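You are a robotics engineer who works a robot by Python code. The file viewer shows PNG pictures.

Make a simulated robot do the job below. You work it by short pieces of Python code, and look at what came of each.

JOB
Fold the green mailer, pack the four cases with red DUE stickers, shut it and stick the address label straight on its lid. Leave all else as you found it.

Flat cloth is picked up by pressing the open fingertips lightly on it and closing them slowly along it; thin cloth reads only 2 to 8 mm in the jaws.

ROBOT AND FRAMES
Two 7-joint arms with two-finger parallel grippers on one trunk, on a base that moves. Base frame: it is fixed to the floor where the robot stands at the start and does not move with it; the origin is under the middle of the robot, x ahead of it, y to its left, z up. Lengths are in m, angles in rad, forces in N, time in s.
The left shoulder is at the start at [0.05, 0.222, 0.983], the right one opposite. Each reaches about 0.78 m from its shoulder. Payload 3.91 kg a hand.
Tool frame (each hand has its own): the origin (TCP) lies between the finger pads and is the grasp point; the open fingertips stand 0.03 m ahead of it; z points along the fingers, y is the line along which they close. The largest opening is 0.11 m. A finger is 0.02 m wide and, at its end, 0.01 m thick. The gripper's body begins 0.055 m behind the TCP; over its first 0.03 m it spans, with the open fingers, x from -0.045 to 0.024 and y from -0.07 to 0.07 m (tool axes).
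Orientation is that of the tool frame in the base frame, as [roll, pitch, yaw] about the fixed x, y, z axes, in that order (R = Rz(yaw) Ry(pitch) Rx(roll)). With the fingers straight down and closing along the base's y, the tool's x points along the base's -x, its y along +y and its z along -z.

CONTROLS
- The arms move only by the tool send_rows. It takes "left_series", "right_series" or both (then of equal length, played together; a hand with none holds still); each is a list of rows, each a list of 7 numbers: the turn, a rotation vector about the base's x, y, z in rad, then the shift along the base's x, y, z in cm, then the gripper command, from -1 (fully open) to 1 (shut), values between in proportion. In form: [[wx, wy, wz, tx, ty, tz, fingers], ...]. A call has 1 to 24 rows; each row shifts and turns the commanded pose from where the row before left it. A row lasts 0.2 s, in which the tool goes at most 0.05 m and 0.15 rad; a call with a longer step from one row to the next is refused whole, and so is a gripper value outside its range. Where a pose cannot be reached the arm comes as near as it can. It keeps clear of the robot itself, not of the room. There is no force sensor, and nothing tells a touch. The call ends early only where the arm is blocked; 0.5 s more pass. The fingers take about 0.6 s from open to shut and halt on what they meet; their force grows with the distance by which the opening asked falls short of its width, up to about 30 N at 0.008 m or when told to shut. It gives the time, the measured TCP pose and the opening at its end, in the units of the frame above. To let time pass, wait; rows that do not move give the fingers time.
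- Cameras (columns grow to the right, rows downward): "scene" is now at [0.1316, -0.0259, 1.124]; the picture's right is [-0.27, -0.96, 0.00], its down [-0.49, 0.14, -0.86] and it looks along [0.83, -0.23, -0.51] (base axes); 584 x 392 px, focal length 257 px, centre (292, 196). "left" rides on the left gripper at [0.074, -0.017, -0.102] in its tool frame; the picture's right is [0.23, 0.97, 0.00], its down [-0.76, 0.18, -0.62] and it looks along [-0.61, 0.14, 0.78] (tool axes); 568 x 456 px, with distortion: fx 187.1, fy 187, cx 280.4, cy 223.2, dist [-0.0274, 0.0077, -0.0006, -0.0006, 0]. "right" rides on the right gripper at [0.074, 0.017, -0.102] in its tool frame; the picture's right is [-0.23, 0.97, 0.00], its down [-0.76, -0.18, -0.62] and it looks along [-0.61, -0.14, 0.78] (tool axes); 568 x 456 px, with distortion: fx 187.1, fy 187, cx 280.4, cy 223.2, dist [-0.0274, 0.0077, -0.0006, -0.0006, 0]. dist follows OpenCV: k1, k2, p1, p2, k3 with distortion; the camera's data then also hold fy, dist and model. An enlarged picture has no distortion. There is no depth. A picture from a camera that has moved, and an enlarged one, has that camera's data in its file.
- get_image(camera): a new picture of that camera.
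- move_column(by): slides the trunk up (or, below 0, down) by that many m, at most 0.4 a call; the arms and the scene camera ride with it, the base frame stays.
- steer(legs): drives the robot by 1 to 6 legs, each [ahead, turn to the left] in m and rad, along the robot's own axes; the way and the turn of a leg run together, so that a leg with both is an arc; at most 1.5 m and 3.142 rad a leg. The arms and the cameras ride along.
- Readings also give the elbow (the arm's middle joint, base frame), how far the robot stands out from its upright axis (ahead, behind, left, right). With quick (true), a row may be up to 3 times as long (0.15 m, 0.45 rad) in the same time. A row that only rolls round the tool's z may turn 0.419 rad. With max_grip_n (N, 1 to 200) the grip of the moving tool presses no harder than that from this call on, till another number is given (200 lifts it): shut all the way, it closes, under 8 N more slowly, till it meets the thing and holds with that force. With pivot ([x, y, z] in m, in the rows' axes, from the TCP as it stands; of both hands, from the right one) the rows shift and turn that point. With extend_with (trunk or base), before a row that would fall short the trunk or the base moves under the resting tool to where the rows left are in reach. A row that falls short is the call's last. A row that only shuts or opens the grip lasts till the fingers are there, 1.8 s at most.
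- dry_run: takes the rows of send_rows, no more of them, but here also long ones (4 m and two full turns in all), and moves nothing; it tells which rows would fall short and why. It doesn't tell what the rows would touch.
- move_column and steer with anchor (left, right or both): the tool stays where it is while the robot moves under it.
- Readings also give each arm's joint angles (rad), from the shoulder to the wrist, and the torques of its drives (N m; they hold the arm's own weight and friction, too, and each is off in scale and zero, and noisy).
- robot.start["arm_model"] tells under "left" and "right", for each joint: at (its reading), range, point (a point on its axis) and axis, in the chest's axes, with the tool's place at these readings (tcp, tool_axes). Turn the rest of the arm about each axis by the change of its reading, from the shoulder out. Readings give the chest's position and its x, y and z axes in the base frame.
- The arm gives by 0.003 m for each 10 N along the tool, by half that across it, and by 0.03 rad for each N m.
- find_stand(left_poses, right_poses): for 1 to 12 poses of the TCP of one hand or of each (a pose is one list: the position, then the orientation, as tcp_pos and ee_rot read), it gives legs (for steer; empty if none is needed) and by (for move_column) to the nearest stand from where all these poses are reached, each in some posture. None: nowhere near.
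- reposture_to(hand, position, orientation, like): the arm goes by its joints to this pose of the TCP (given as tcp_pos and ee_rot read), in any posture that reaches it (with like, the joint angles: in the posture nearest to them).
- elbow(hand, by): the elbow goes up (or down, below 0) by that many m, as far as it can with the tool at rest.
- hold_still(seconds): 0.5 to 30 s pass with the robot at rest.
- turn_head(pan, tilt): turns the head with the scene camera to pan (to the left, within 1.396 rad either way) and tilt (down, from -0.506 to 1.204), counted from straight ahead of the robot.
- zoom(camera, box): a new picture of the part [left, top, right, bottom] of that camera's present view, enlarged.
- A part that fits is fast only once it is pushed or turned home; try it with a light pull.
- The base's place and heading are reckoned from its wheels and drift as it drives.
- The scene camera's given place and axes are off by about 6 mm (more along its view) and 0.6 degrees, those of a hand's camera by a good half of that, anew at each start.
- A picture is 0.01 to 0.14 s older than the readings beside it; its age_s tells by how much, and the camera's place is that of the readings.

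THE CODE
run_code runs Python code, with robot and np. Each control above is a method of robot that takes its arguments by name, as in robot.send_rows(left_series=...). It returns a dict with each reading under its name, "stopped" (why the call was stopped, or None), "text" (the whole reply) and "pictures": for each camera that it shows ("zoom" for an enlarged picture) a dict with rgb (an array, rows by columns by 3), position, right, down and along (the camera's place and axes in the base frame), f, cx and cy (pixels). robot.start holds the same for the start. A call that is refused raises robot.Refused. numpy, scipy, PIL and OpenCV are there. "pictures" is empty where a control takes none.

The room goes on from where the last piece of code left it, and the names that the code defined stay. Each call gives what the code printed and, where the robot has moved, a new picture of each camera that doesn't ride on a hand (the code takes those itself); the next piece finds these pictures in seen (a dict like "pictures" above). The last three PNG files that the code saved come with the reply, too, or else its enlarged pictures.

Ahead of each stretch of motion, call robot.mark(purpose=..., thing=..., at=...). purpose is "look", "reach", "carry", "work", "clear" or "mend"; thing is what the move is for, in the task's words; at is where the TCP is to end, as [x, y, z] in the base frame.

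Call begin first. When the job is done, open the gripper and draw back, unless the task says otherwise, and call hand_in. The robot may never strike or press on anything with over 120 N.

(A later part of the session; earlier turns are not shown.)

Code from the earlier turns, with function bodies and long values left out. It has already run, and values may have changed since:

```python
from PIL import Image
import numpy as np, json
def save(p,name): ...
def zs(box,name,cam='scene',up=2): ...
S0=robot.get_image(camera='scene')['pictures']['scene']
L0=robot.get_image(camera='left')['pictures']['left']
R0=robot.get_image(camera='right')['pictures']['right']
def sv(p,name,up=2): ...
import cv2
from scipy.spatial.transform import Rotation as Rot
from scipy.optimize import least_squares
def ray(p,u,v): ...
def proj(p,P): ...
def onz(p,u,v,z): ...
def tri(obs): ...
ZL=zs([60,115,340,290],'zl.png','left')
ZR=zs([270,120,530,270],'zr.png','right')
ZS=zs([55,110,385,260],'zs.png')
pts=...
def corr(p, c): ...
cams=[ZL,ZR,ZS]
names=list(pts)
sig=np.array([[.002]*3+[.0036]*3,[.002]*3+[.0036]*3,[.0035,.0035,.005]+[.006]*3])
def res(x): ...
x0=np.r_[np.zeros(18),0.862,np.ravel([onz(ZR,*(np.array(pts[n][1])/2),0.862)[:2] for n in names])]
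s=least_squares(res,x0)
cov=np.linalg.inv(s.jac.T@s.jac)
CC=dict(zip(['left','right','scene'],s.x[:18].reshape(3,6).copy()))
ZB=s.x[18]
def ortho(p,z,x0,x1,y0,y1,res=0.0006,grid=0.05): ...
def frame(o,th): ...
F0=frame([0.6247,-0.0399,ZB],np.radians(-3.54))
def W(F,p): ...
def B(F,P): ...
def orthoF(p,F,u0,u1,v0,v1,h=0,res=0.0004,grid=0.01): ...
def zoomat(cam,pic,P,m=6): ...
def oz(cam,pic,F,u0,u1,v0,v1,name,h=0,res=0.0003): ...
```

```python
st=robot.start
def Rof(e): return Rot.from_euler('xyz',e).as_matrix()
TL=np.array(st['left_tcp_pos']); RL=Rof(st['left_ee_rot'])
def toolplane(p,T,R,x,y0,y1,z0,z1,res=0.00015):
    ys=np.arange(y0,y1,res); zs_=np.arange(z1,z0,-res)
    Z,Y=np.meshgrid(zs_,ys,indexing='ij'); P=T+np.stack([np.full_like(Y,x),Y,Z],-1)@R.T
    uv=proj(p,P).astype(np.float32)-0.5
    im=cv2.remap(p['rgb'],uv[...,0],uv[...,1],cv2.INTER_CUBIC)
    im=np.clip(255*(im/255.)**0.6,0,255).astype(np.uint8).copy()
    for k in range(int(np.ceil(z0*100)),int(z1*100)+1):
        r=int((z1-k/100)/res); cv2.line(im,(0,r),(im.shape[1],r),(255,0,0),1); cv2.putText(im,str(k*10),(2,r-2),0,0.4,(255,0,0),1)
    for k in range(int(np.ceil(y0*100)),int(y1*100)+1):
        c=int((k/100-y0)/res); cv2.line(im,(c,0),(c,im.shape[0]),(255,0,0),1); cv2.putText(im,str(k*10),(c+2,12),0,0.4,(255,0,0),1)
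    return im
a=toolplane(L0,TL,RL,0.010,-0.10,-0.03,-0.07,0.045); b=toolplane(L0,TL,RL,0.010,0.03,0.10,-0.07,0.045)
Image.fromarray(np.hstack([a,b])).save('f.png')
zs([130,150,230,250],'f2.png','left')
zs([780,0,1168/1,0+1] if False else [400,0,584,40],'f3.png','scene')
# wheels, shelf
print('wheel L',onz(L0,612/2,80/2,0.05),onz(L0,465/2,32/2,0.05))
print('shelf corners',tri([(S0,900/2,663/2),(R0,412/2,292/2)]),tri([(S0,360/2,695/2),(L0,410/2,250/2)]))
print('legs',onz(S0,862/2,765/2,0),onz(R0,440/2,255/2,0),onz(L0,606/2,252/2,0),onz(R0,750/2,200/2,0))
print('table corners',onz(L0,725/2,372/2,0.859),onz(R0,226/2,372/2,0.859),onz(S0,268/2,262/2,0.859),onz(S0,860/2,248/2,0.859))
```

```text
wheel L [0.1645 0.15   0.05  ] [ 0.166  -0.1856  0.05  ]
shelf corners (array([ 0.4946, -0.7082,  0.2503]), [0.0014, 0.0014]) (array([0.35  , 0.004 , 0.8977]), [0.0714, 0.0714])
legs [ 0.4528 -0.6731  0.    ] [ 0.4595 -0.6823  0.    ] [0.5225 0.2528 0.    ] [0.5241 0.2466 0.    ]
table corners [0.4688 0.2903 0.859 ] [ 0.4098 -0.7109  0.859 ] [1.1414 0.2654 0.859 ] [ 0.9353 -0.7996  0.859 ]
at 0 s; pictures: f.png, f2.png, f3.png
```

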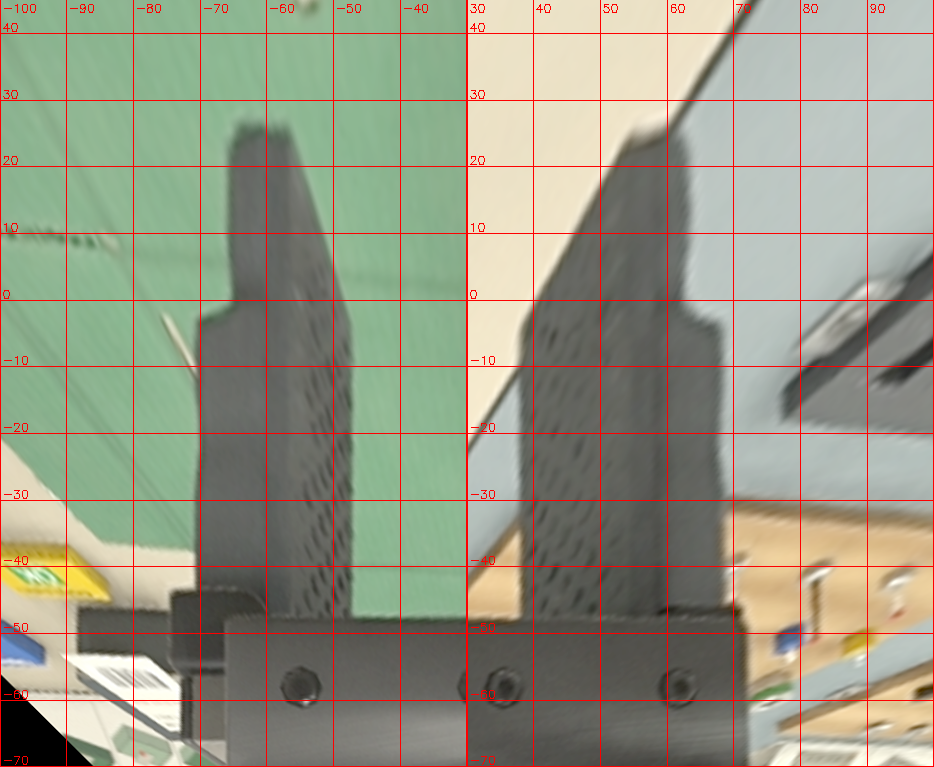

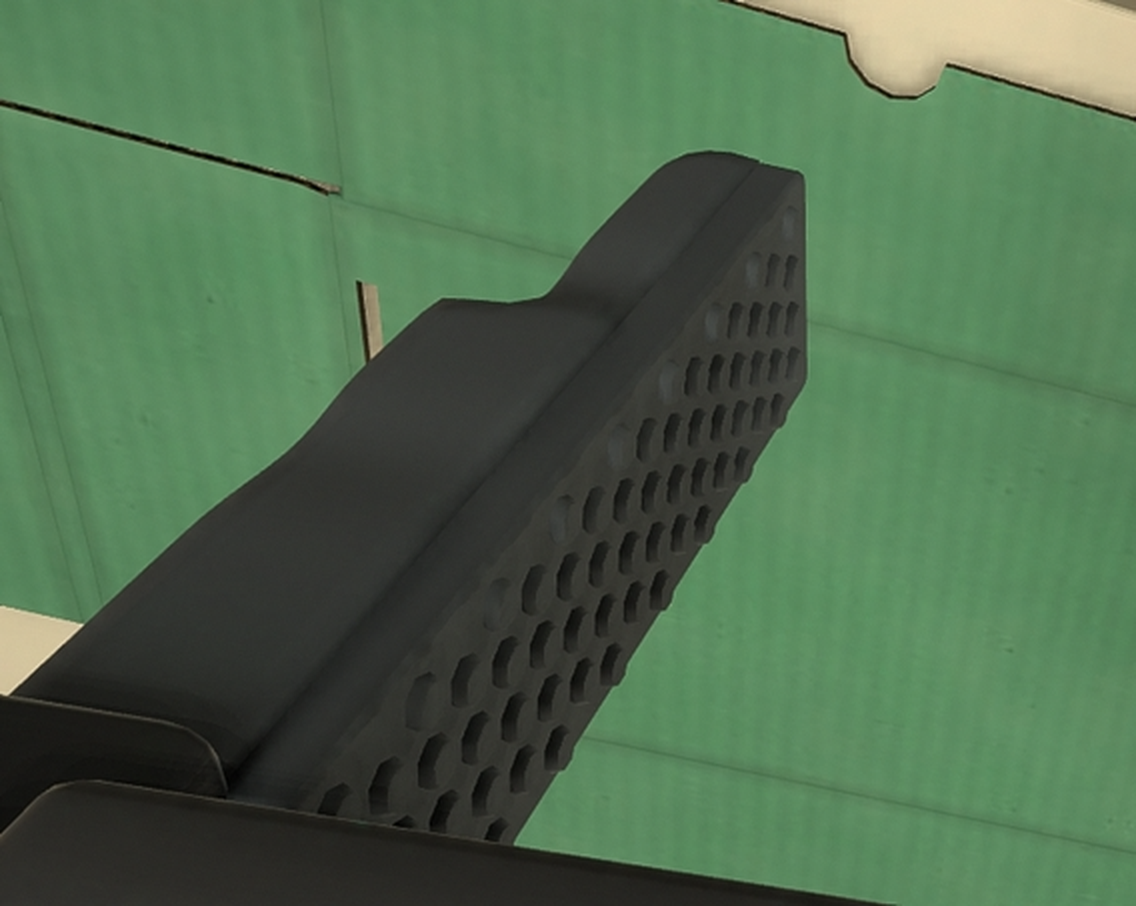

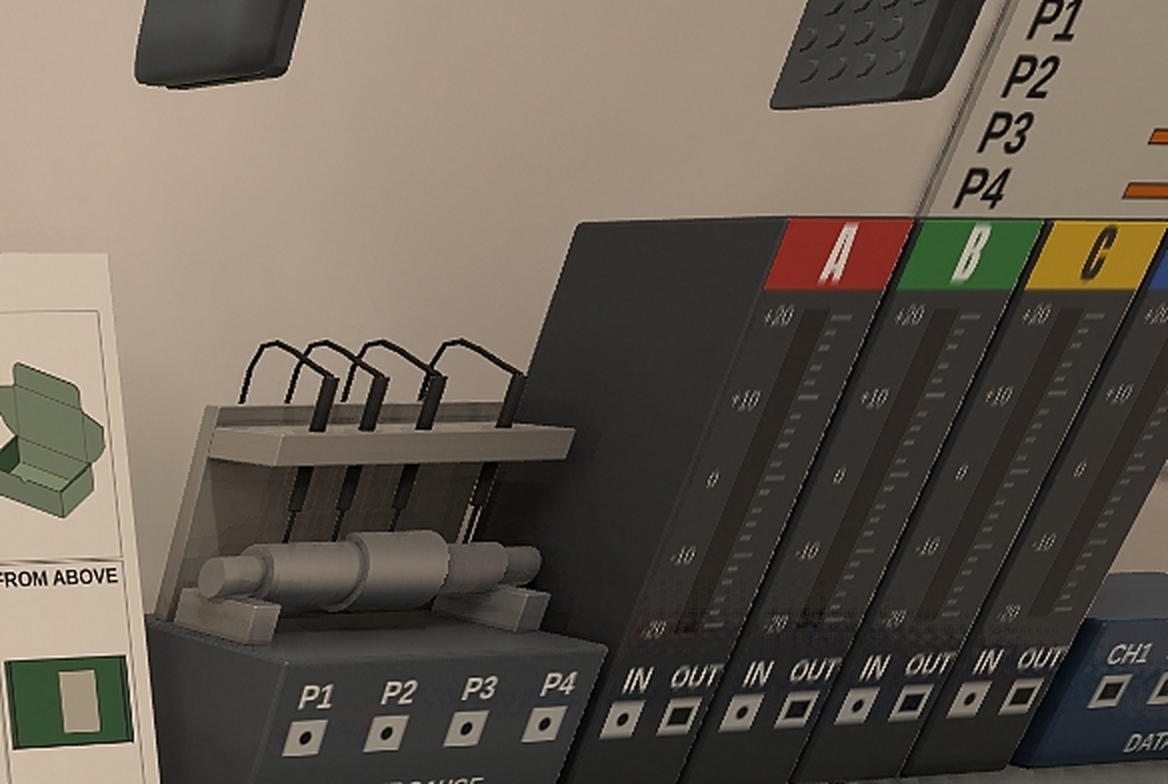

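```python
AM=st['arm_model']
def _rot(a,t):
    K=np.array([[0,-a[2],a[1]],[a[2],0,-a[0]],[-a[1],a[0],0]]); return np.eye(3)+np.sin(t)*K+(1-np.cos(t))*K@K
ARM={h:dict(at=np.array(m['at']),rng=np.array(m['range']),pt=np.array(m['point']),ax=np.array([np.array(a)/np.linalg.norm(a) for a in m['axis']]),tcp=np.array(m['tcp']),R=np.array(m['tool_axes']).T) for h,m in AM.items()}
def fk(h,q):
    m=ARM[h]; R=np.eye(3); t=np.zeros(3); P=[];A=[]
    for i in range(7):
        P.append(R@m['pt'][i]+t); A.append(R@m['ax'][i])
        Ri=_rot(m['ax'][i],q[i]-m['at'][i]); t=t+R@(m['pt'][i]-Ri@m['pt'][i]); R=R@Ri
    p=R@m['tcp']+t; P=np.array(P);A=np.array(A)
    J=np.vstack([np.cross(A,p-P).T,A.T])
    return p,R@m['R'],J,P
def ik(h,p,R,q0,chest,it=150,center=0.0):
    c,hd=chest; Rc=Rot.from_euler('z',hd).as_matrix(); p=Rc.T@(np.array(p)-c); R=Rc.T@R
    q=np.array(q0,float); lo,hi=ARM[h]['rng'].T; mid=(lo+hi)/2
    for k in range(it):
        pp,RR,J,P=fk(h,q); e=np.r_[p-pp,Rot.from_matrix(R@RR.T).as_rotvec()]
        Jp=J.T@np.linalg.inv(J@J.T+1e-4*np.eye(6)); dq=Jp@e
        g=-((q-mid)/(hi-lo)*2)**5
        if k<it-15: dq+=center*(np.eye(7)-Jp@J)@g
        n=np.abs(dq).max(); 
        if n>0.3: dq*=0.3/n
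        q=np.clip(q+dq,lo,hi)
        if np.linalg.norm(e)<1e-4 and (center==0): break
    return q,np.linalg.norm(e),Rc@P[3]+c
def tool(z,x):
    z=np.array(z,float); z/=np.linalg.norm(z); x=np.array(x,float); x=x-z*(x@z); x/=np.linalg.norm(x)
    return np.stack([x,np.cross(z,x),z],1)
ch=(np.array([0.173,-0.002,1.183]),-0.06)
rng=np.random.default_rng(0)
def sols(h,p,R,ch,n=14):
    out=[]
    for k in range(n):
        lo,hi=ARM[h]['rng'].T
        q,e,el=ik(h,p,R,rng.uniform(lo,hi)*0.7,ch,center=0.3,it=80)
        if e<2e-3 and not any(np.abs(q-o[0]).max()<0.5 for o in out): out.append((q,el))
    return out
for h,tip,x in [('right',(-.13,.02,0.03),(0,-1,0)),('right',(-.13,.02,0.03),(0,1,0)),('right',(.105,-.17,0.03),(-1,0,0)),('right',(.105,-.17,0.03),(1,0,0)),('left',(0,.06,0.03),(-1,0,0)),('left',(0,.06,0.03),(0,1,0)),('left',(0,.25,0.03),(-1,0,0))]:
    print(h,tip,x)
    for q,el in sols(h,W(F0,tip),F0['R']@tool((0,0,-1),x),ch): print('   ',q.round(2),el.round(2))
```

```text
right (-0.13, 0.02, 0.03) (0, -1, 0)
    [ 1.28  0.26 -1.64  1.9   1.26 -1.53  0.09] [ 0.49 -0.3   1.1 ]
    [ 1.58  0.2  -1.93  1.9  -1.68  1.24 -2.98] [ 0.5  -0.28  1.18]
right (-0.13, 0.02, 0.03) (0, 1, 0)
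    [ 0.81  0.18 -1.18  1.9   0.88 -1.96  3.  ] [ 0.43 -0.27  0.98]
    [ 1.47  0.23 -1.82  1.9  -1.75  1.35  0.14] [ 0.5  -0.29  1.15]
right (0.105, -0.17, 0.03) (-1, 0, 0)
    [ 1.34  0.46 -1.5   1.1   1.4  -1.45  0.65] [ 0.47 -0.36  1.12]
right (0.105, -0.17, 0.03) (1, 0, 0)
    [ 1.37  0.46 -1.56  1.1   1.44 -1.42 -2.49] [ 0.47 -0.36  1.13]
    [ 1.42  0.46 -1.65  1.1  -1.63  1.37  0.66] [ 0.47 -0.36  1.14]
left (0, 0.06, 0.03) (-1, 0, 0)
    [ 1.26  0.35 -1.48  1.53  1.28 -1.54  1.16] [0.51 0.28 1.1 ]
    [ 1.46  0.34 -1.75  1.53 -1.67  1.35 -1.94] [0.53 0.28 1.15]
left (0, 0.06, 0.03) (0, 1, 0)
    [ 1.37  0.35 -1.63  1.53  1.39 -1.43 -0.38] [0.52 0.28 1.12]
    [ 1.37  0.35 -1.63  1.53 -1.76  1.44  2.76] [0.52 0.28 1.12]
left (0, 0.25, 0.03) (-1, 0, 0)
    [ 1.27  0.87 -1.49  1.7   1.36 -1.44  0.83] [0.45 0.42 1.12]
at 0 s; pictures: none, as the robot has not moved
```

```python
ch0=(np.array([0.0,-0.0006,1.1833]),0.0)
def Ry(a): return Rot.from_euler('y',a,degrees=True).as_matrix()
def Rx(a): return Rot.from_euler('x',a,degrees=True).as_matrix()
def Rz(a): return Rot.from_euler('z',a,degrees=True).as_matrix()
# pre-pose for right before driving (robot-relative): after 0.17 m it is above the front wall's edge
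Rfw=Ry(-4)@tool((0,0,-1),(0,-1,0)); print(Rfw[:,2])
pR=np.array([0.345,-0.135,1.03])
qR,e,el=ik('right',pR,Rfw,[1.28,.26,-1.64,1.9,1.26,-1.53,.09],ch0,center=0.3); print(qR,e,el)
q0=ARM['right']['at']
for s_ in np.linspace(0,1,11):
    p,R,J,P=fk('right',q0+(qR-q0)*s_); print(round(s_,1),(p+ch0[0]).round(2),R[:,2].round(2),(P[3]+ch0[0]).round(2))
import inspect
print([m for m in dir(robot) if not m.startswith('_')])
```

```text
[ 0.0698  0.     -0.9976]
[ 1.8052  0.775  -1.6865  2.2164  1.6644 -1.5003 -0.1397] 5.049248182305386e-16 [ 0.2709 -0.4169  1.2337]
0.0 [ 0.37 -0.28  1.37] [-0.  0. -1.] [ 0.14 -0.38  1.42]
0.1 [ 0.38 -0.3   1.37] [ 0.25  0.39 -0.88] [ 0.09 -0.42  1.4 ]
0.2 [ 0.4  -0.33  1.39] [ 0.5   0.68 -0.54] [ 0.05 -0.46  1.36]
0.3 [ 0.42 -0.37  1.41] [ 0.67  0.74 -0.09] [ 0.03 -0.49  1.31]
0.4 [ 0.44 -0.42  1.41] [0.77 0.58 0.27] [ 0.03 -0.51  1.26]
0.5 [ 0.49 -0.44  1.37] [0.86 0.35 0.37] [ 0.05 -0.52  1.21]
0.6 [ 0.54 -0.4   1.29] [0.95 0.24 0.21] [ 0.09 -0.52  1.17]
0.7 [ 0.56 -0.31  1.21] [ 0.94  0.33 -0.11] [ 0.14 -0.51  1.16]
0.8 [ 0.53 -0.19  1.14] [ 0.74  0.46 -0.49] [ 0.19 -0.48  1.16]
0.9 [ 0.44 -0.12  1.07] [ 0.39  0.39 -0.83] [ 0.24 -0.45  1.19]
1.0 [ 0.35 -0.13  1.03] [ 0.07  0.   -1.  ] [ 0.27 -0.42  1.23]
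['Refused', 'start']
at 0 s; pictures: none, as the robot has not moved
```

```python
def eul(R): return Rot.from_matrix(R).as_euler('xyz').tolist()
def show(r):
    for h in('left','right'):
        print(h,np.round(r[h+'_tcp_pos'],4),np.round(r[h+'_ee_rot'],3),'w',r[h+'_grip_width'],'q',np.round(r[h+'_joint angles'],2))
    print('t',r['t'],'stopped',r['stopped'],'base',r['robot x, y, heading'],'chest',r['chest position'])
robot.mark(purpose='reach',thing='front wall of the green mailer',at=[0.515,-0.10,1.03])
r=robot.move_column(by=0.2); print(r['stopped'])
pR=np.array([0.335,-0.10,1.03])
r=robot.reposture_to(hand='right',position=pR.tolist(),orientation=eul(F0['R']@Rfw),like=[1.6,.55,-1.65,2.2,1.5,-1.5,-.1]); show(r)
r=robot.steer(legs=[[0.17,0.0]]); show(r)
r=robot.turn_head(pan=-0.13,tilt=0.88); show(r); print(r['text'])
```

```text
None
left [0.3944 0.083  1.335 ] [ 3.141  0.    -3.139] w 0.1101 q [ 2.38  0.3  -1.62  1.19 -0.88  2.02 -2.12]
right [ 0.3341 -0.1004  1.0301] [-3.07  -0.003 -1.634] w 0.1099 q [ 1.67  0.65 -1.53  2.2   1.63 -1.61  0.05]
t 8.8 stopped None base [0.0028, 0.0034, -0.0] chest [0.0011, 0.0009, 1.1797]
left [0.5666 0.0834 1.3348] [-3.141 -0.003 -3.139] w 0.1101 q [ 2.38  0.3  -1.62  1.19 -0.88  2.02 -2.12]
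right [ 0.5064 -0.0998  1.0293] [-3.074 -0.002 -1.632] w 0.1099 q [ 1.67  0.65 -1.53  2.2   1.63 -1.61  0.04]
t 10.1 stopped None base [0.1667, -0.0038, 0.002] chest [0.1702, 0.0014, 1.1797]
left [0.5636 0.084  1.3361] [ 3.141  0.001 -3.14 ] w 0.1101 q [ 2.38  0.3  -1.62  1.19 -0.88  2.02 -2.12]
right [ 0.5032 -0.1006  1.0299] [-3.07  -0.001 -1.633] w 0.1099 q [ 1.67  0.65 -1.53  2.2   1.63 -1.61  0.05]
t 11.3 stopped None base [0.1667, -0.0038, 0.002] chest [0.1687, 0.0002, 1.1801]
t: 11.3
left_tcp_pos: [0.5636, 0.084, 1.3361]
left_ee_rot: [3.141, 0.001, -3.14]
left_grip_width: 0.1101
left_joint angles: [2.384, 0.305, -1.618, 1.189, -0.883, 2.016, -2.115]
left_joint torques: [10.29, 0.63, 4.06, -2.66, -0.03, -0.03, -0.01]
left_elbow: [0.4225, 0.2927, 1.3916]
right_tcp_pos: [0.5032, -0.1006, 1.0299]
right_ee_rot: [-3.07, -0.001, -1.633]
right_grip_width: 0.1099
right_joint angles: [1.674, 0.649, -1.527, 2.204, 1.628, -1.611, 0.047]
right_joint torques: [9.41, 0.85, 3.38, -1.01, -0.08, -0.2, -0.11]
right_elbow: [0.4651, -0.3838, 1.2079]
trunk travel left (down, up): [-0.422, 0.06]
robot x, y, heading: [0.1667, -0.0038, 0.002]
stands out: [0.442, 0.293, 0.357, 0.445]
chest position: [0.1687, 0.0002, 1.1801]
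chest axes: [[1.0, -0.0004, -0.0001], [0.0004, 1.0, 0.0], [0.0001, 0.0, 1.0]]
head pan, tilt: [-0.127, 0.88]
at 11 s; pictures: scene
```

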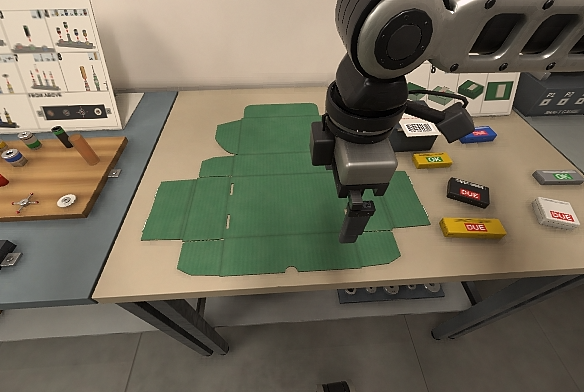

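```python
def grab(c): return robot.get_image(camera=c)['pictures'][c]
S1,L1,R1=grab('scene'),grab('left'),grab('right')
r1=r
sv(S1,'s.png');sv(L1,'l.png');sv(R1,'r.png')
```

```text
at 11 s; pictures: s.png, l.png, r.png
```

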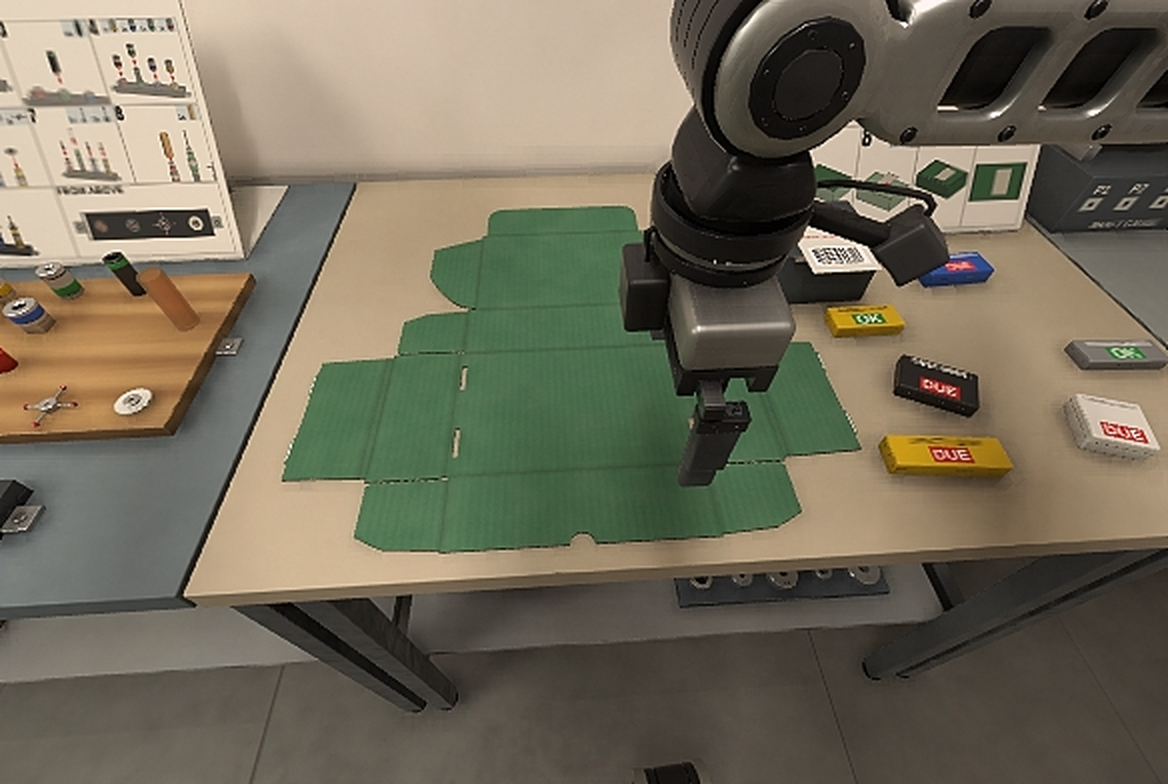

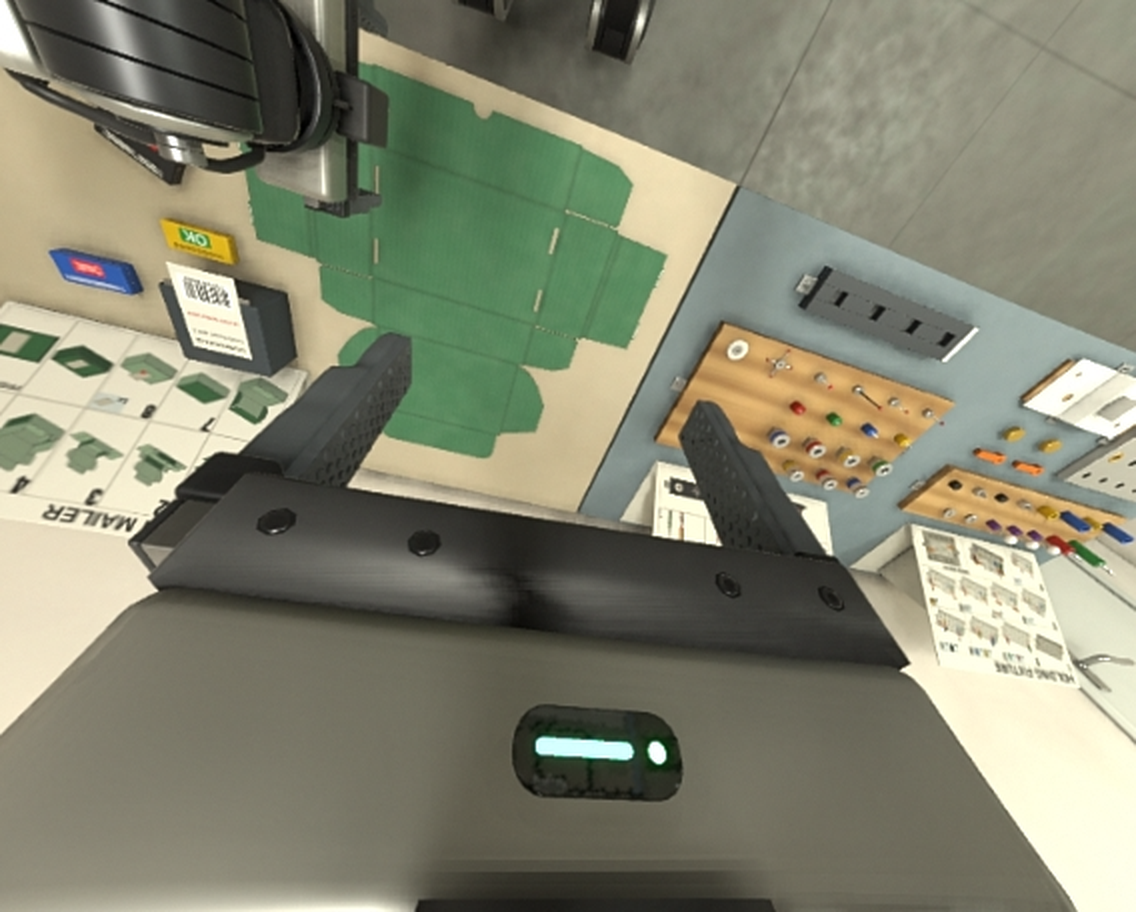

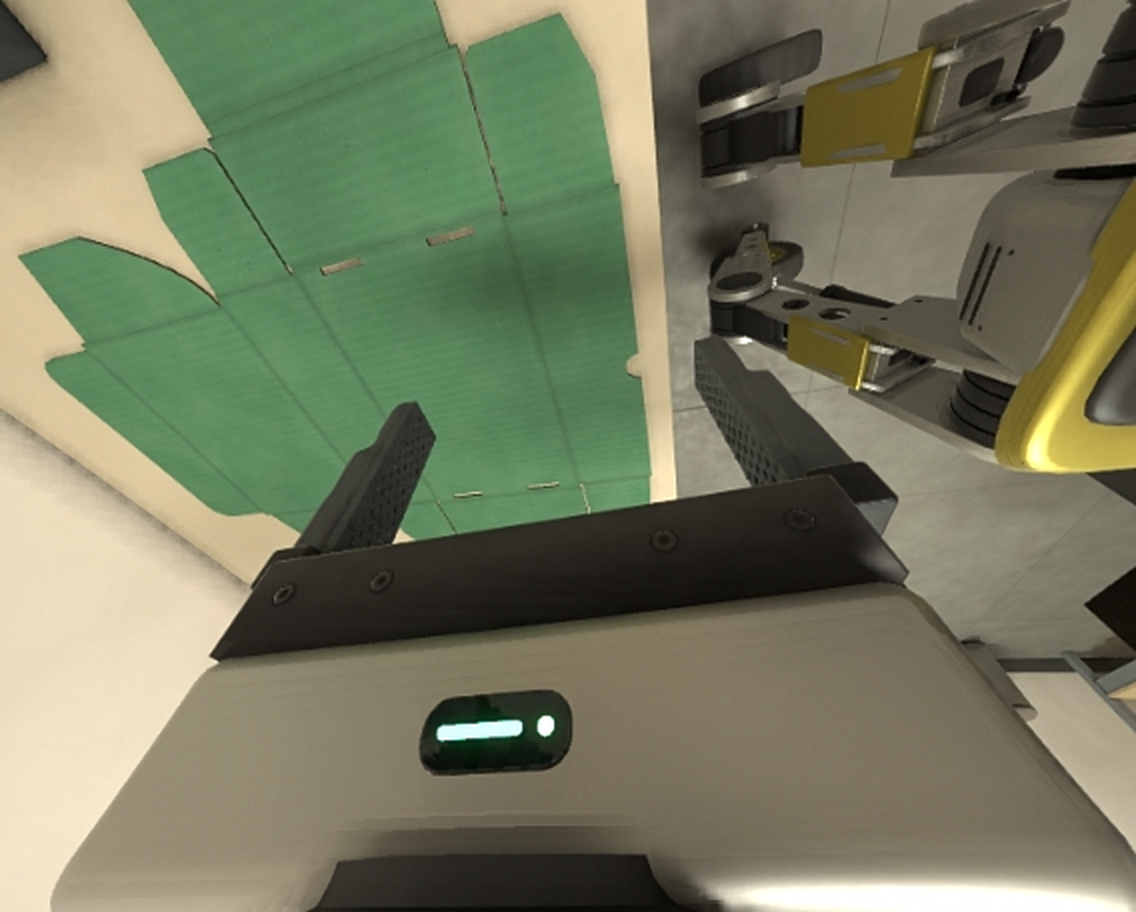

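```python
from scipy.ndimage import map_coordinates
half=[((-153.2,14),(-153.2,119)),((-151.3,124),(-147.8,170)),((-147,172.5),(-136,195)),((-134,196),(-88,196)),((-77.2,202),(-74,274)),
 ((-72,276),(-60,276)),((-25,276),(25,276)),((60,276),(72,276)),((74,274),(77.2,202)),((88,196),(134,196)),((136,195),(147,172.5)),((147.8,170),(150,140))]
SEG=[];
for a,b in half:
    a=np.array(a,float);b=np.array(b,float); d=(b-a)/np.linalg.norm(b-a); n=np.array([-d[1],d[0]])
    for t in np.linspace(0.1,0.9,max(2,int(np.linalg.norm(b-a)/8))):
        p=a+(b-a)*t
        SEG.append((p/1000,n)); SEG.append((p*[1,-1]/1000,n*[1,-1]))
SP=np.array([np.r_[s[0],0] for s in SEG]); SN=np.array([np.r_[s[1],0] for s in SEG])
print(SP[0],SN[0])
def edges(p,F,SP=SP,SN=SN,rng_=0.006):
    im=p['rgb'].astype(float); g=im[...,1]-0.8*im[...,0]-0.2*im[...,2]; out=[]
    ts=np.linspace(-rng_,rng_,61)
    for i,(a,n) in enumerate(zip(SP,SN)):
        uv=proj(p,W(F,a+ts[:,None]*n))
        if uv.min()<2 or uv[:,0].max()>im.shape[1]-2 or uv[:,1].max()>im.shape[0]-2 or (W(F,a)-p['position'])@p['along']<0.02: continue
        pr=map_coordinates(g,[uv[:,1]-.5,uv[:,0]-.5],order=1); rr=map_coordinates(im[...,0],[uv[:,1]-.5,uv[:,0]-.5],order=1)
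        gi=np.median(pr[:8]); go=np.median(pr[-8:])
        if gi<22 or go>5 or np.median(rr[-8:])<130: continue
        th=(gi+max(go,-5))/2; k=np.argmax(pr<th)
        if k<3: continue
        f=(pr[k-1]-th)/(pr[k-1]-pr[k]); out.append((i,uv[k-1]+f*(uv[k]-uv[k-1])))
    return out
def zraw(cam,pic,P,m=4):
    uv=proj(corr(pic,CC[cam]),np.array(P)); H,Wd=pic['rgb'].shape[:2]
    lo=np.clip(uv.min(0)-m,0,[Wd,H]); hi=np.clip(uv.max(0)+m,0,[Wd,H])
    return robot.zoom(camera=cam,box=[int(lo[0]),int(lo[1]),int(hi[0]),int(hi[1])])['pictures']['zoom']
allc=[W(F0,[u,v,0]) for u in(-.16,.16) for v in(-.29,.29)]
views=[('left',ZL,0),('right',ZR,0),('scene',ZS,0),('left',zraw('left',L1,allc),1),('scene',zraw('scene',S1,allc),1),('right',R1,1)]
x=np.r_[CC['left'],CC['right'],CC['scene'],0.6256,-0.04,F0['th'],0.6256,-0.04,F0['th'],ZB,1.0]
ci=dict(left=0,right=1,scene=2)
for it in range(3):
    obs=[]
    for c,p,k in views:
        F=frame([x[18+3*k],x[19+3*k],x[24]],x[20+3*k]); q=corr(p,x[6*ci[c]:6*ci[c]+6])
        obs.append(edges(q,F,SP*x[25],SN,0.007 if it==0 else 0.005))
    def res2(x):
        out=[(x[:18].reshape(3,6)/sig).ravel(),[(x[25]-1)/0.02,(x[21]-x[18])/0.004,(x[22]-x[19])/0.004,(x[23]-x[20])/0.01]]
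        for (c,p,k),ob in zip(views,obs):
            F=frame([x[18+3*k],x[19+3*k],x[24]],x[20+3*k]); q=corr(p,x[6*ci[c]:6*ci[c]+6])
            idx=[o[0] for o in ob]; uv=np.array([o[1] for o in ob])
            a=proj(q,W(F,SP[idx]*x[25])); t=proj(q,W(F,SP[idx]*x[25]+0.001*np.cross(SN[idx],[0,0,1])))-a; t/=np.linalg.norm(t,axis=1)[:,None]
            out.append(((uv-a)[:,0]*t[:,1]-(uv-a)[:,1]*t[:,0])/1.0)
        return np.concatenate(out)
    s=least_squares(res2,x,loss='soft_l1',x_scale=0.003); x=s.x
    print([len(o) for o in obs],np.sqrt(np.mean(s.fun[22:]**2)),x[18:])
print(x[:18].reshape(3,6)); print(np.sqrt(np.diag(np.linalg.inv(s.jac.T@s.jac)))[18:])
```

```text
[-0.1532  0.0245  0.    ] [-1.  0.  0.]
[111, 123, 129, 104, 73, 61] 0.18117751150263825 [ 0.6213 -0.0408 -0.0628  0.6209 -0.0416 -0.0656  0.8676  0.9902]
[111, 124, 124, 105, 104, 62] 0.17029977237516594 [ 0.621  -0.0408 -0.0629  0.6207 -0.0416 -0.0657  0.8675  0.9894]
[111, 124, 123, 105, 104, 62] 0.17067515002797445 [ 0.621  -0.0409 -0.0629  0.6207 -0.0416 -0.0657  0.8675  0.9893]
[[-0.0017 -0.0007 -0.0017  0.0017  0.0027 -0.0015]
 [ 0.0015 -0.0006 -0.004  -0.0043 -0.0004  0.0047]
 [ 0.0006  0.0021  0.0085  0.0029 -0.0022 -0.0004]]
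[0.0009 0.001  0.002  0.0004 0.0009 0.0019 0.0016 0.0022]
at 11 s; pictures: 027_zoom.png, 028_zoom.png
```

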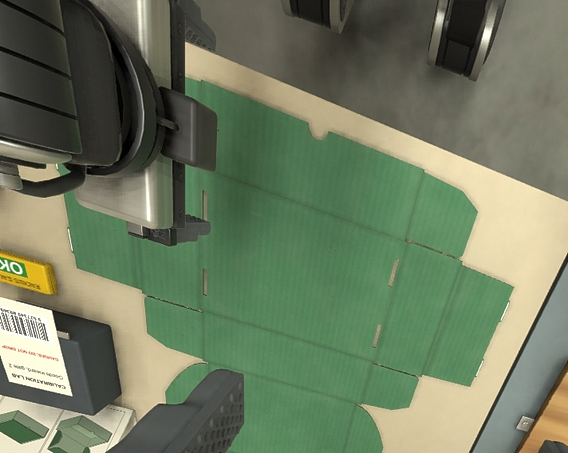

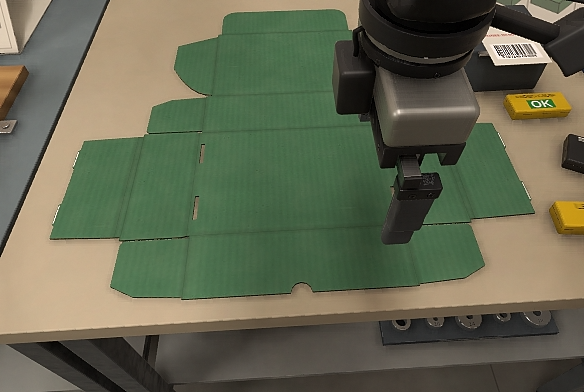

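```python
from scipy.spatial.transform import Slerp
CC=dict(zip(['left','right','scene'],x[:18].reshape(3,6).copy())); XFIT=x.copy(); SC=x[25]
F1=frame([x[21],x[22],x[24]],x[23]); F=F1
CMD={h:[np.array(r1[h+'_tcp_pos']),Rof(r1[h+'_ee_rot']),0.11] for h in('left','right')}
LAST=[r1]; LOG=[]
def P(pt,Rb,gap,tp=(0,0,30),Fr=None):
    "pose: tool point tp (mm, tool frame) at box point pt (mm), box-frame rotation Rb, opening gap (mm)"
    Fr=Fr or F; R=Fr['R']@Rb
    return [W(Fr,np.array(pt,float)/1000)-R@np.array(tp,float)/1000,R,gap/1000]
def ang(A,Bm): return np.linalg.norm(Rot.from_matrix(A@Bm.T).as_rotvec())
def track(start,wps,n=None,v=0.035,w=0.11,ease=True,smooth=0):
    "rows' poses along waypoints, eased at both ends"
    ps=[start]+list(wps)
    d=np.array([max(np.linalg.norm(b[0]-a[0])/v,ang(a[1],b[1])/w,abs(a[2]-b[2])/0.04,1e-3) for a,b in zip(ps,ps[1:])])
    s=np.r_[0,np.cumsum(d)]
    if n is None: n=max(1,int(np.ceil(s[-1]+(1 if ease and s[-1]>1.5 else 0))))
    if ease and n>=4:
        wt=np.ones(n); wt[0]=wt[-1]=0.45
        if n>=8: wt[1]=wt[-2]=0.85
    else: wt=np.ones(n)
    t=np.cumsum(wt)/wt.sum()*s[-1]; t=np.minimum(t,s[-1])
    sl=Slerp(s,Rot.from_matrix([p[1] for p in ps])); Pp=np.array([p[0] for p in ps])
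    pos=np.stack([np.interp(t,s,Pp[:,k]) for k in range(3)],1)
    for _ in range(smooth):
        ext=np.vstack([start[0],pos]); pos[:-1]=0.25*ext[:-2]+0.5*ext[1:-1]+0.25*ext[2:]
    return [[pos[i],sl(t[i]).as_matrix(),float(np.interp(t[i],s,[p[2] for p in ps]))] for i in range(n)]
def rows(start,tr):
    out=[];a=start
    for b in tr:
        out.append([*Rot.from_matrix(b[1]@a[1].T).as_rotvec().tolist(),*((b[0]-a[0])*100).tolist(),float(np.clip(1-2*b[2]/0.11,-1,1))]); a=b
    return out
def meas(h,r=None):
    r=r or LAST[0]; return np.array(r[h+'_tcp_pos']),Rof(r[h+'_ee_rot'])
def rep(r=None,hs=('left','right')):
    r=r or LAST[0]
    for h in hs:
        p,R=meas(h,r); c=CMD[h]
        print('%5s tip'%h,(B(F,p+R[:,2]*0.03)*1000).round(1),'err',((p-c[0])@F['R']*1000).round(1),'rot',np.degrees(Rot.from_matrix(R@c[1].T).as_rotvec()@F['R']).round(1),'w',r[h+'_grip_width'],'q',np.round(r[h+'_joint angles'],2),'tq',r[h+'_joint torques'])
    print('  t',r['t'],'stopped',r['stopped'],'chest',r['chest position'])
def play(left=None,right=None,quiet=False,**kw):
    trs={h:list(t) for h,t in(('left',left),('right',right)) if t}
    n=max(len(t) for t in trs.values())
    for t in trs.values(): t+= [t[-1]]*(n-len(t))
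    nch=int(np.ceil(n/24)); cuts=np.linspace(0,n,nch+1).round().astype(int)
    for a,b in zip(cuts,cuts[1:]):
        r=robot.send_rows(**{h+'_series':rows(CMD[h],t[a:b]) for h,t in trs.items()},**kw)
        for h,t in trs.items(): CMD[h]=[t[b-1][0].copy(),t[b-1][1].copy(),t[b-1][2]]
        LAST[0]=r; LOG.append(r)
        if r['stopped']: print('STOP',r['text']); break
    if not quiet: rep(r)
    return r
def dry(left=None,right=None):
    kw={}
    trs={h:list(t) for h,t in(('left',left),('right',right)) if t}; n=max(len(t) for t in trs.values())
    for h,t in trs.items():
        t+=[t[-1]]*(n-len(t))
        if n>24: t=[t[i] for i in np.linspace(0,n-1,24).round().astype(int)]
        kw[h+'_series']=rows(CMD[h],t)
    print(robot.dry_run(**kw)['text'])
DOWN=tool((0,0,-1),(-1,0,0))
EFW=-153.2*SC
tl=track(CMD['left'],[P((-5,80,110),DOWN,50),P((-5,72,12),DOWN,50)],v=0.04)
tr=track(CMD['right'],[P((EFW-7,-62,12),Rfw,80,(0,40,30))],n=len(tl))
dry(tl,tr)
robot.mark(purpose='reach',thing='floor and front wall of the green mailer',at=tr[-1][0].tolist())
play(tl,tr)
L2,R2=grab('left'),grab('right'); sv(L2,'l.png'); sv(R2,'r.png')
```

```text
every row is in reach
 left tip [-4.2 72.1 10.7] err [ 0.8  0.  -1.3] rot [0.3 0.  0.1] w 0.0502 q [ 1.77  0.19 -2.13  1.51 -1.31  1.08 -2.  ] tq [13.8, 0.07, 5.62, -1.06, -0.01, -0.03, -0.01]
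right tip [-119.6  -61.2   15.7] err [-0.8  0.9  0.9] rot [-0.2  0.1  0.1] w 0.0802 q [ 1.45  0.62 -1.74  2.18  1.28 -1.45  0.09] tq [9.31, 0.82, 3.54, 1.69, -0.04, -0.24, -0.11]
  t 14.4 stopped None chest [0.1687, 0.0002, 1.1798]
at 14 s; pictures: scene, l.png, r.png
```

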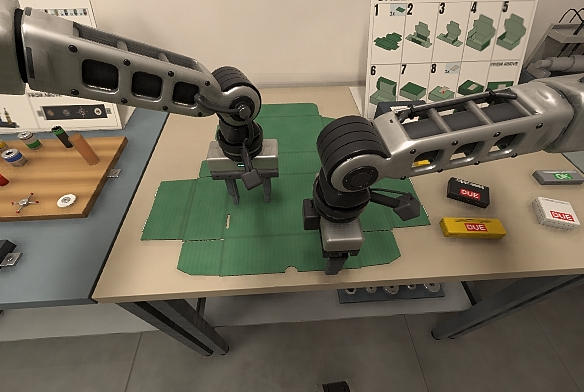

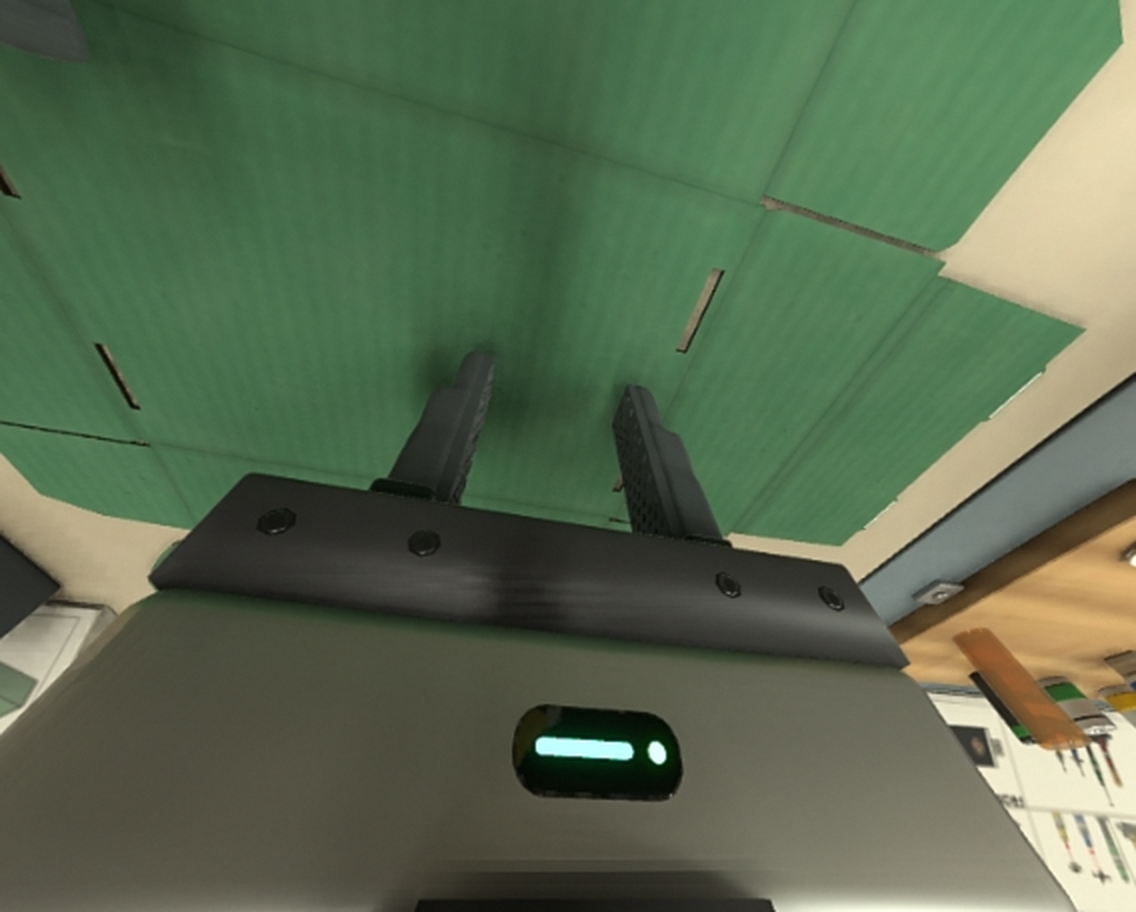

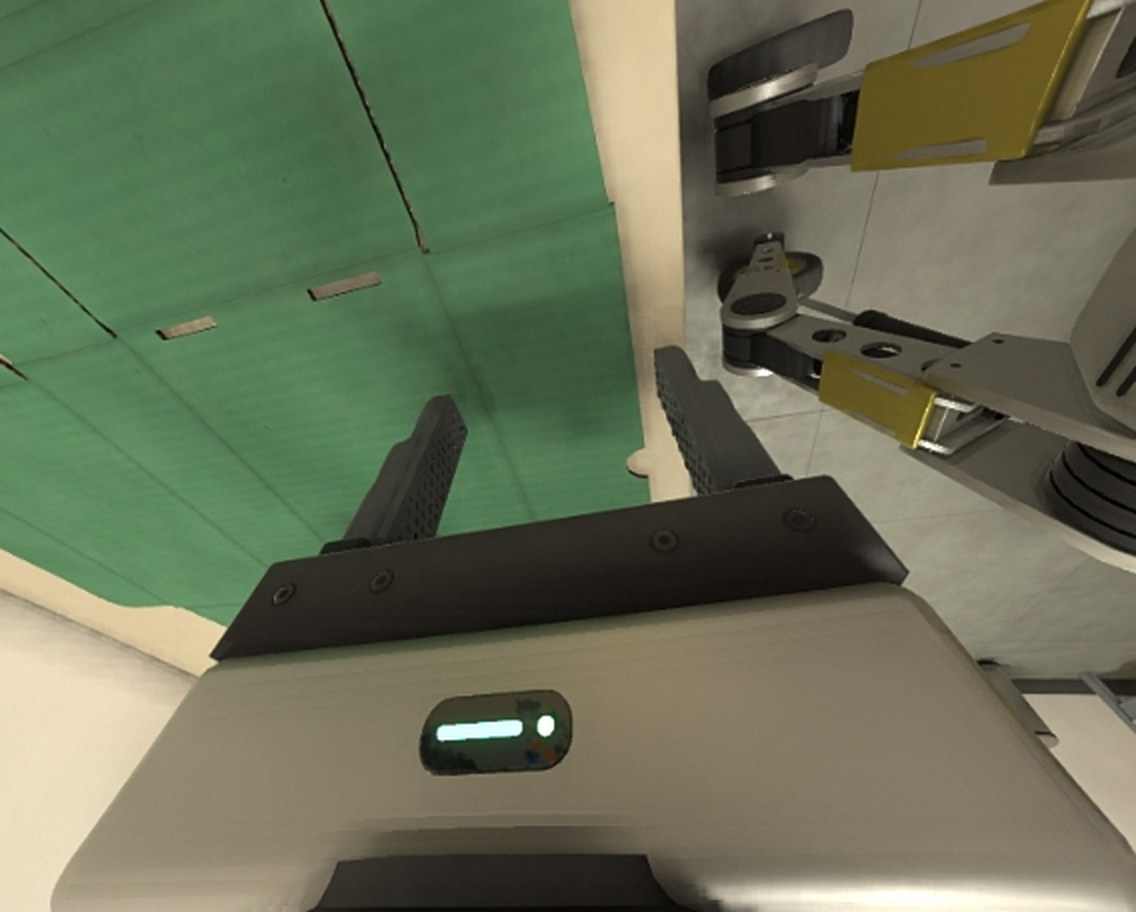

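```python
robot.mark(purpose='work',thing='hold the mailer floor down',at=P((-5,72,-6),DOWN,50)[0].tolist())
play(left=track(CMD['left'],[P((-5,72,-6),DOWN,50)],n=3))
L3,R3=grab('left'),grab('right')
zs([200,130,400,270],'l.png','left')
```

```text
left tip [-5.5 71.4 -5.4] err [-0.5 -0.6  0.6] rot [-0.1 -0.   0.1] w 0.0497 q [ 1.74  0.18 -2.14  1.5  -1.34  1.06 -2.  ] tq [11.06, 0.63, 3.76, -0.73, -0.2, -0.17, -0.02]
right tip [-119.8  -60.9   16.2] err [-1.2  1.2  1.4] rot [-0.2  0.   0.2] w 0.0802 q [ 1.45  0.62 -1.74  2.18  1.28 -1.45  0.09] tq [9.31, 1.02, 3.28, 1.42, -0.18, -0.17, -0.11]
  t 15.2 stopped None chest [0.1682, 0.0004, 1.1799]
at 15 s; pictures: scene, l.png
```

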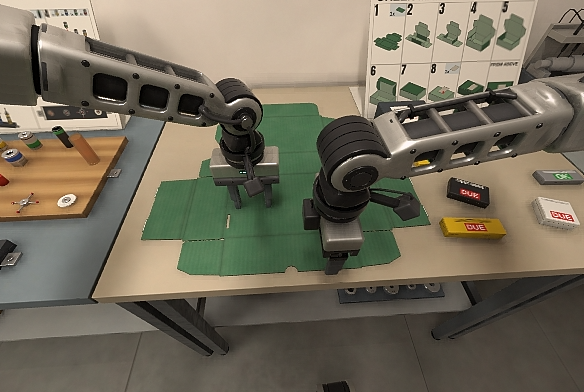

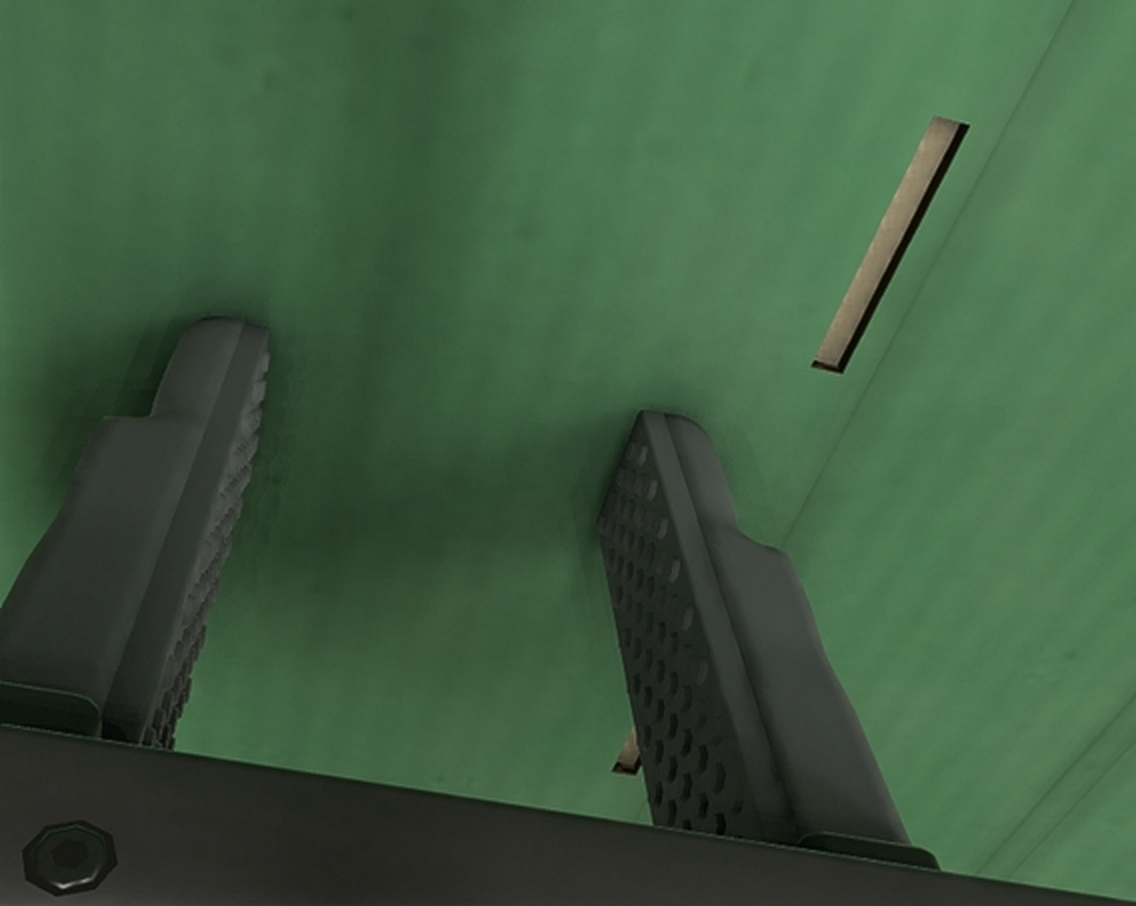

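```python
S3=grab('scene')
views=views[:6]+[('left',L2,1),('left',L3,1),('right',R2,1),('right',R3,1)]
def bundle(x,views,n=2):
    for it in range(n):
        obs=[]
        for c,p,k in views:
            Fk=frame([x[18+3*k],x[19+3*k],x[24]],x[20+3*k]); q=corr(p,x[6*ci[c]:6*ci[c]+6])
            obs.append(edges(q,Fk,SP*x[25],SN,0.006))
        def res2(y):
            x=y[:26]; D=y[26:].reshape(-1,6)
            out=[(x[:18].reshape(3,6)/sig).ravel(),[(x[25]-1)/0.02,(x[21]-x[18])/0.004,(x[22]-x[19])/0.004,(x[23]-x[20])/0.01],(D/([.0005]*3+[.001]*3)).ravel()]
            for (c,p,k),ob,dd in zip(views,obs,D):
                if not ob: continue
                Fk=frame([x[18+3*k],x[19+3*k],x[24]],x[20+3*k]); q=corr(p,x[6*ci[c]:6*ci[c]+6]+dd)
                idx=[o[0] for o in ob]; uv=np.array([o[1] for o in ob])
                a=proj(q,W(Fk,SP[idx]*x[25])); t=proj(q,W(Fk,SP[idx]*x[25]+0.001*np.cross(SN[idx],[0,0,1])))-a; t/=np.linalg.norm(t,axis=1)[:,None]
                out.append(((uv-a)[:,0]*t[:,1]-(uv-a)[:,1]*t[:,0])/0.7)
            return np.concatenate(out)
        s=least_squares(res2,np.r_[x,np.zeros(6*len(views))],loss='soft_l1',x_scale=0.003); x=s.x[:26]
        print([len(o) for o in obs],np.sqrt(np.mean(s.fun[22+6*len(views):]**2))*0.7,x[18:])
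    print(x[:18].reshape(3,6)); print(np.sqrt(np.diag(np.linalg.inv(s.jac.T@s.jac)))[18:26])
    return x
XFIT=bundle(XFIT,views)
ZF=robot.zoom(camera='right',box=[290,150,380,222])['pictures']['zoom']; sv(ZF,'r.png')
```

```text
[111, 124, 130, 105, 107, 62, 41, 26, 17, 13] 0.1436951724998664 [ 0.622  -0.0405 -0.0639  0.6201 -0.0413 -0.0668  0.8663  0.9902]
[111, 124, 127, 104, 107, 62, 42, 26, 17, 13] 0.14683942492392266 [ 0.6222 -0.0404 -0.0638  0.6202 -0.0411 -0.0668  0.8661  0.9905]
[[-0.0012 -0.0007 -0.0002  0.0011  0.0028 -0.0009]
 [ 0.0021 -0.0013 -0.0031 -0.0049 -0.0012  0.0056]
 [-0.0003  0.0029  0.0088  0.0023 -0.0011  0.0002]]
[0.0012 0.0013 0.0026 0.0009 0.0011 0.0025 0.0017 0.0024]
at 15 s; pictures: r.png
```

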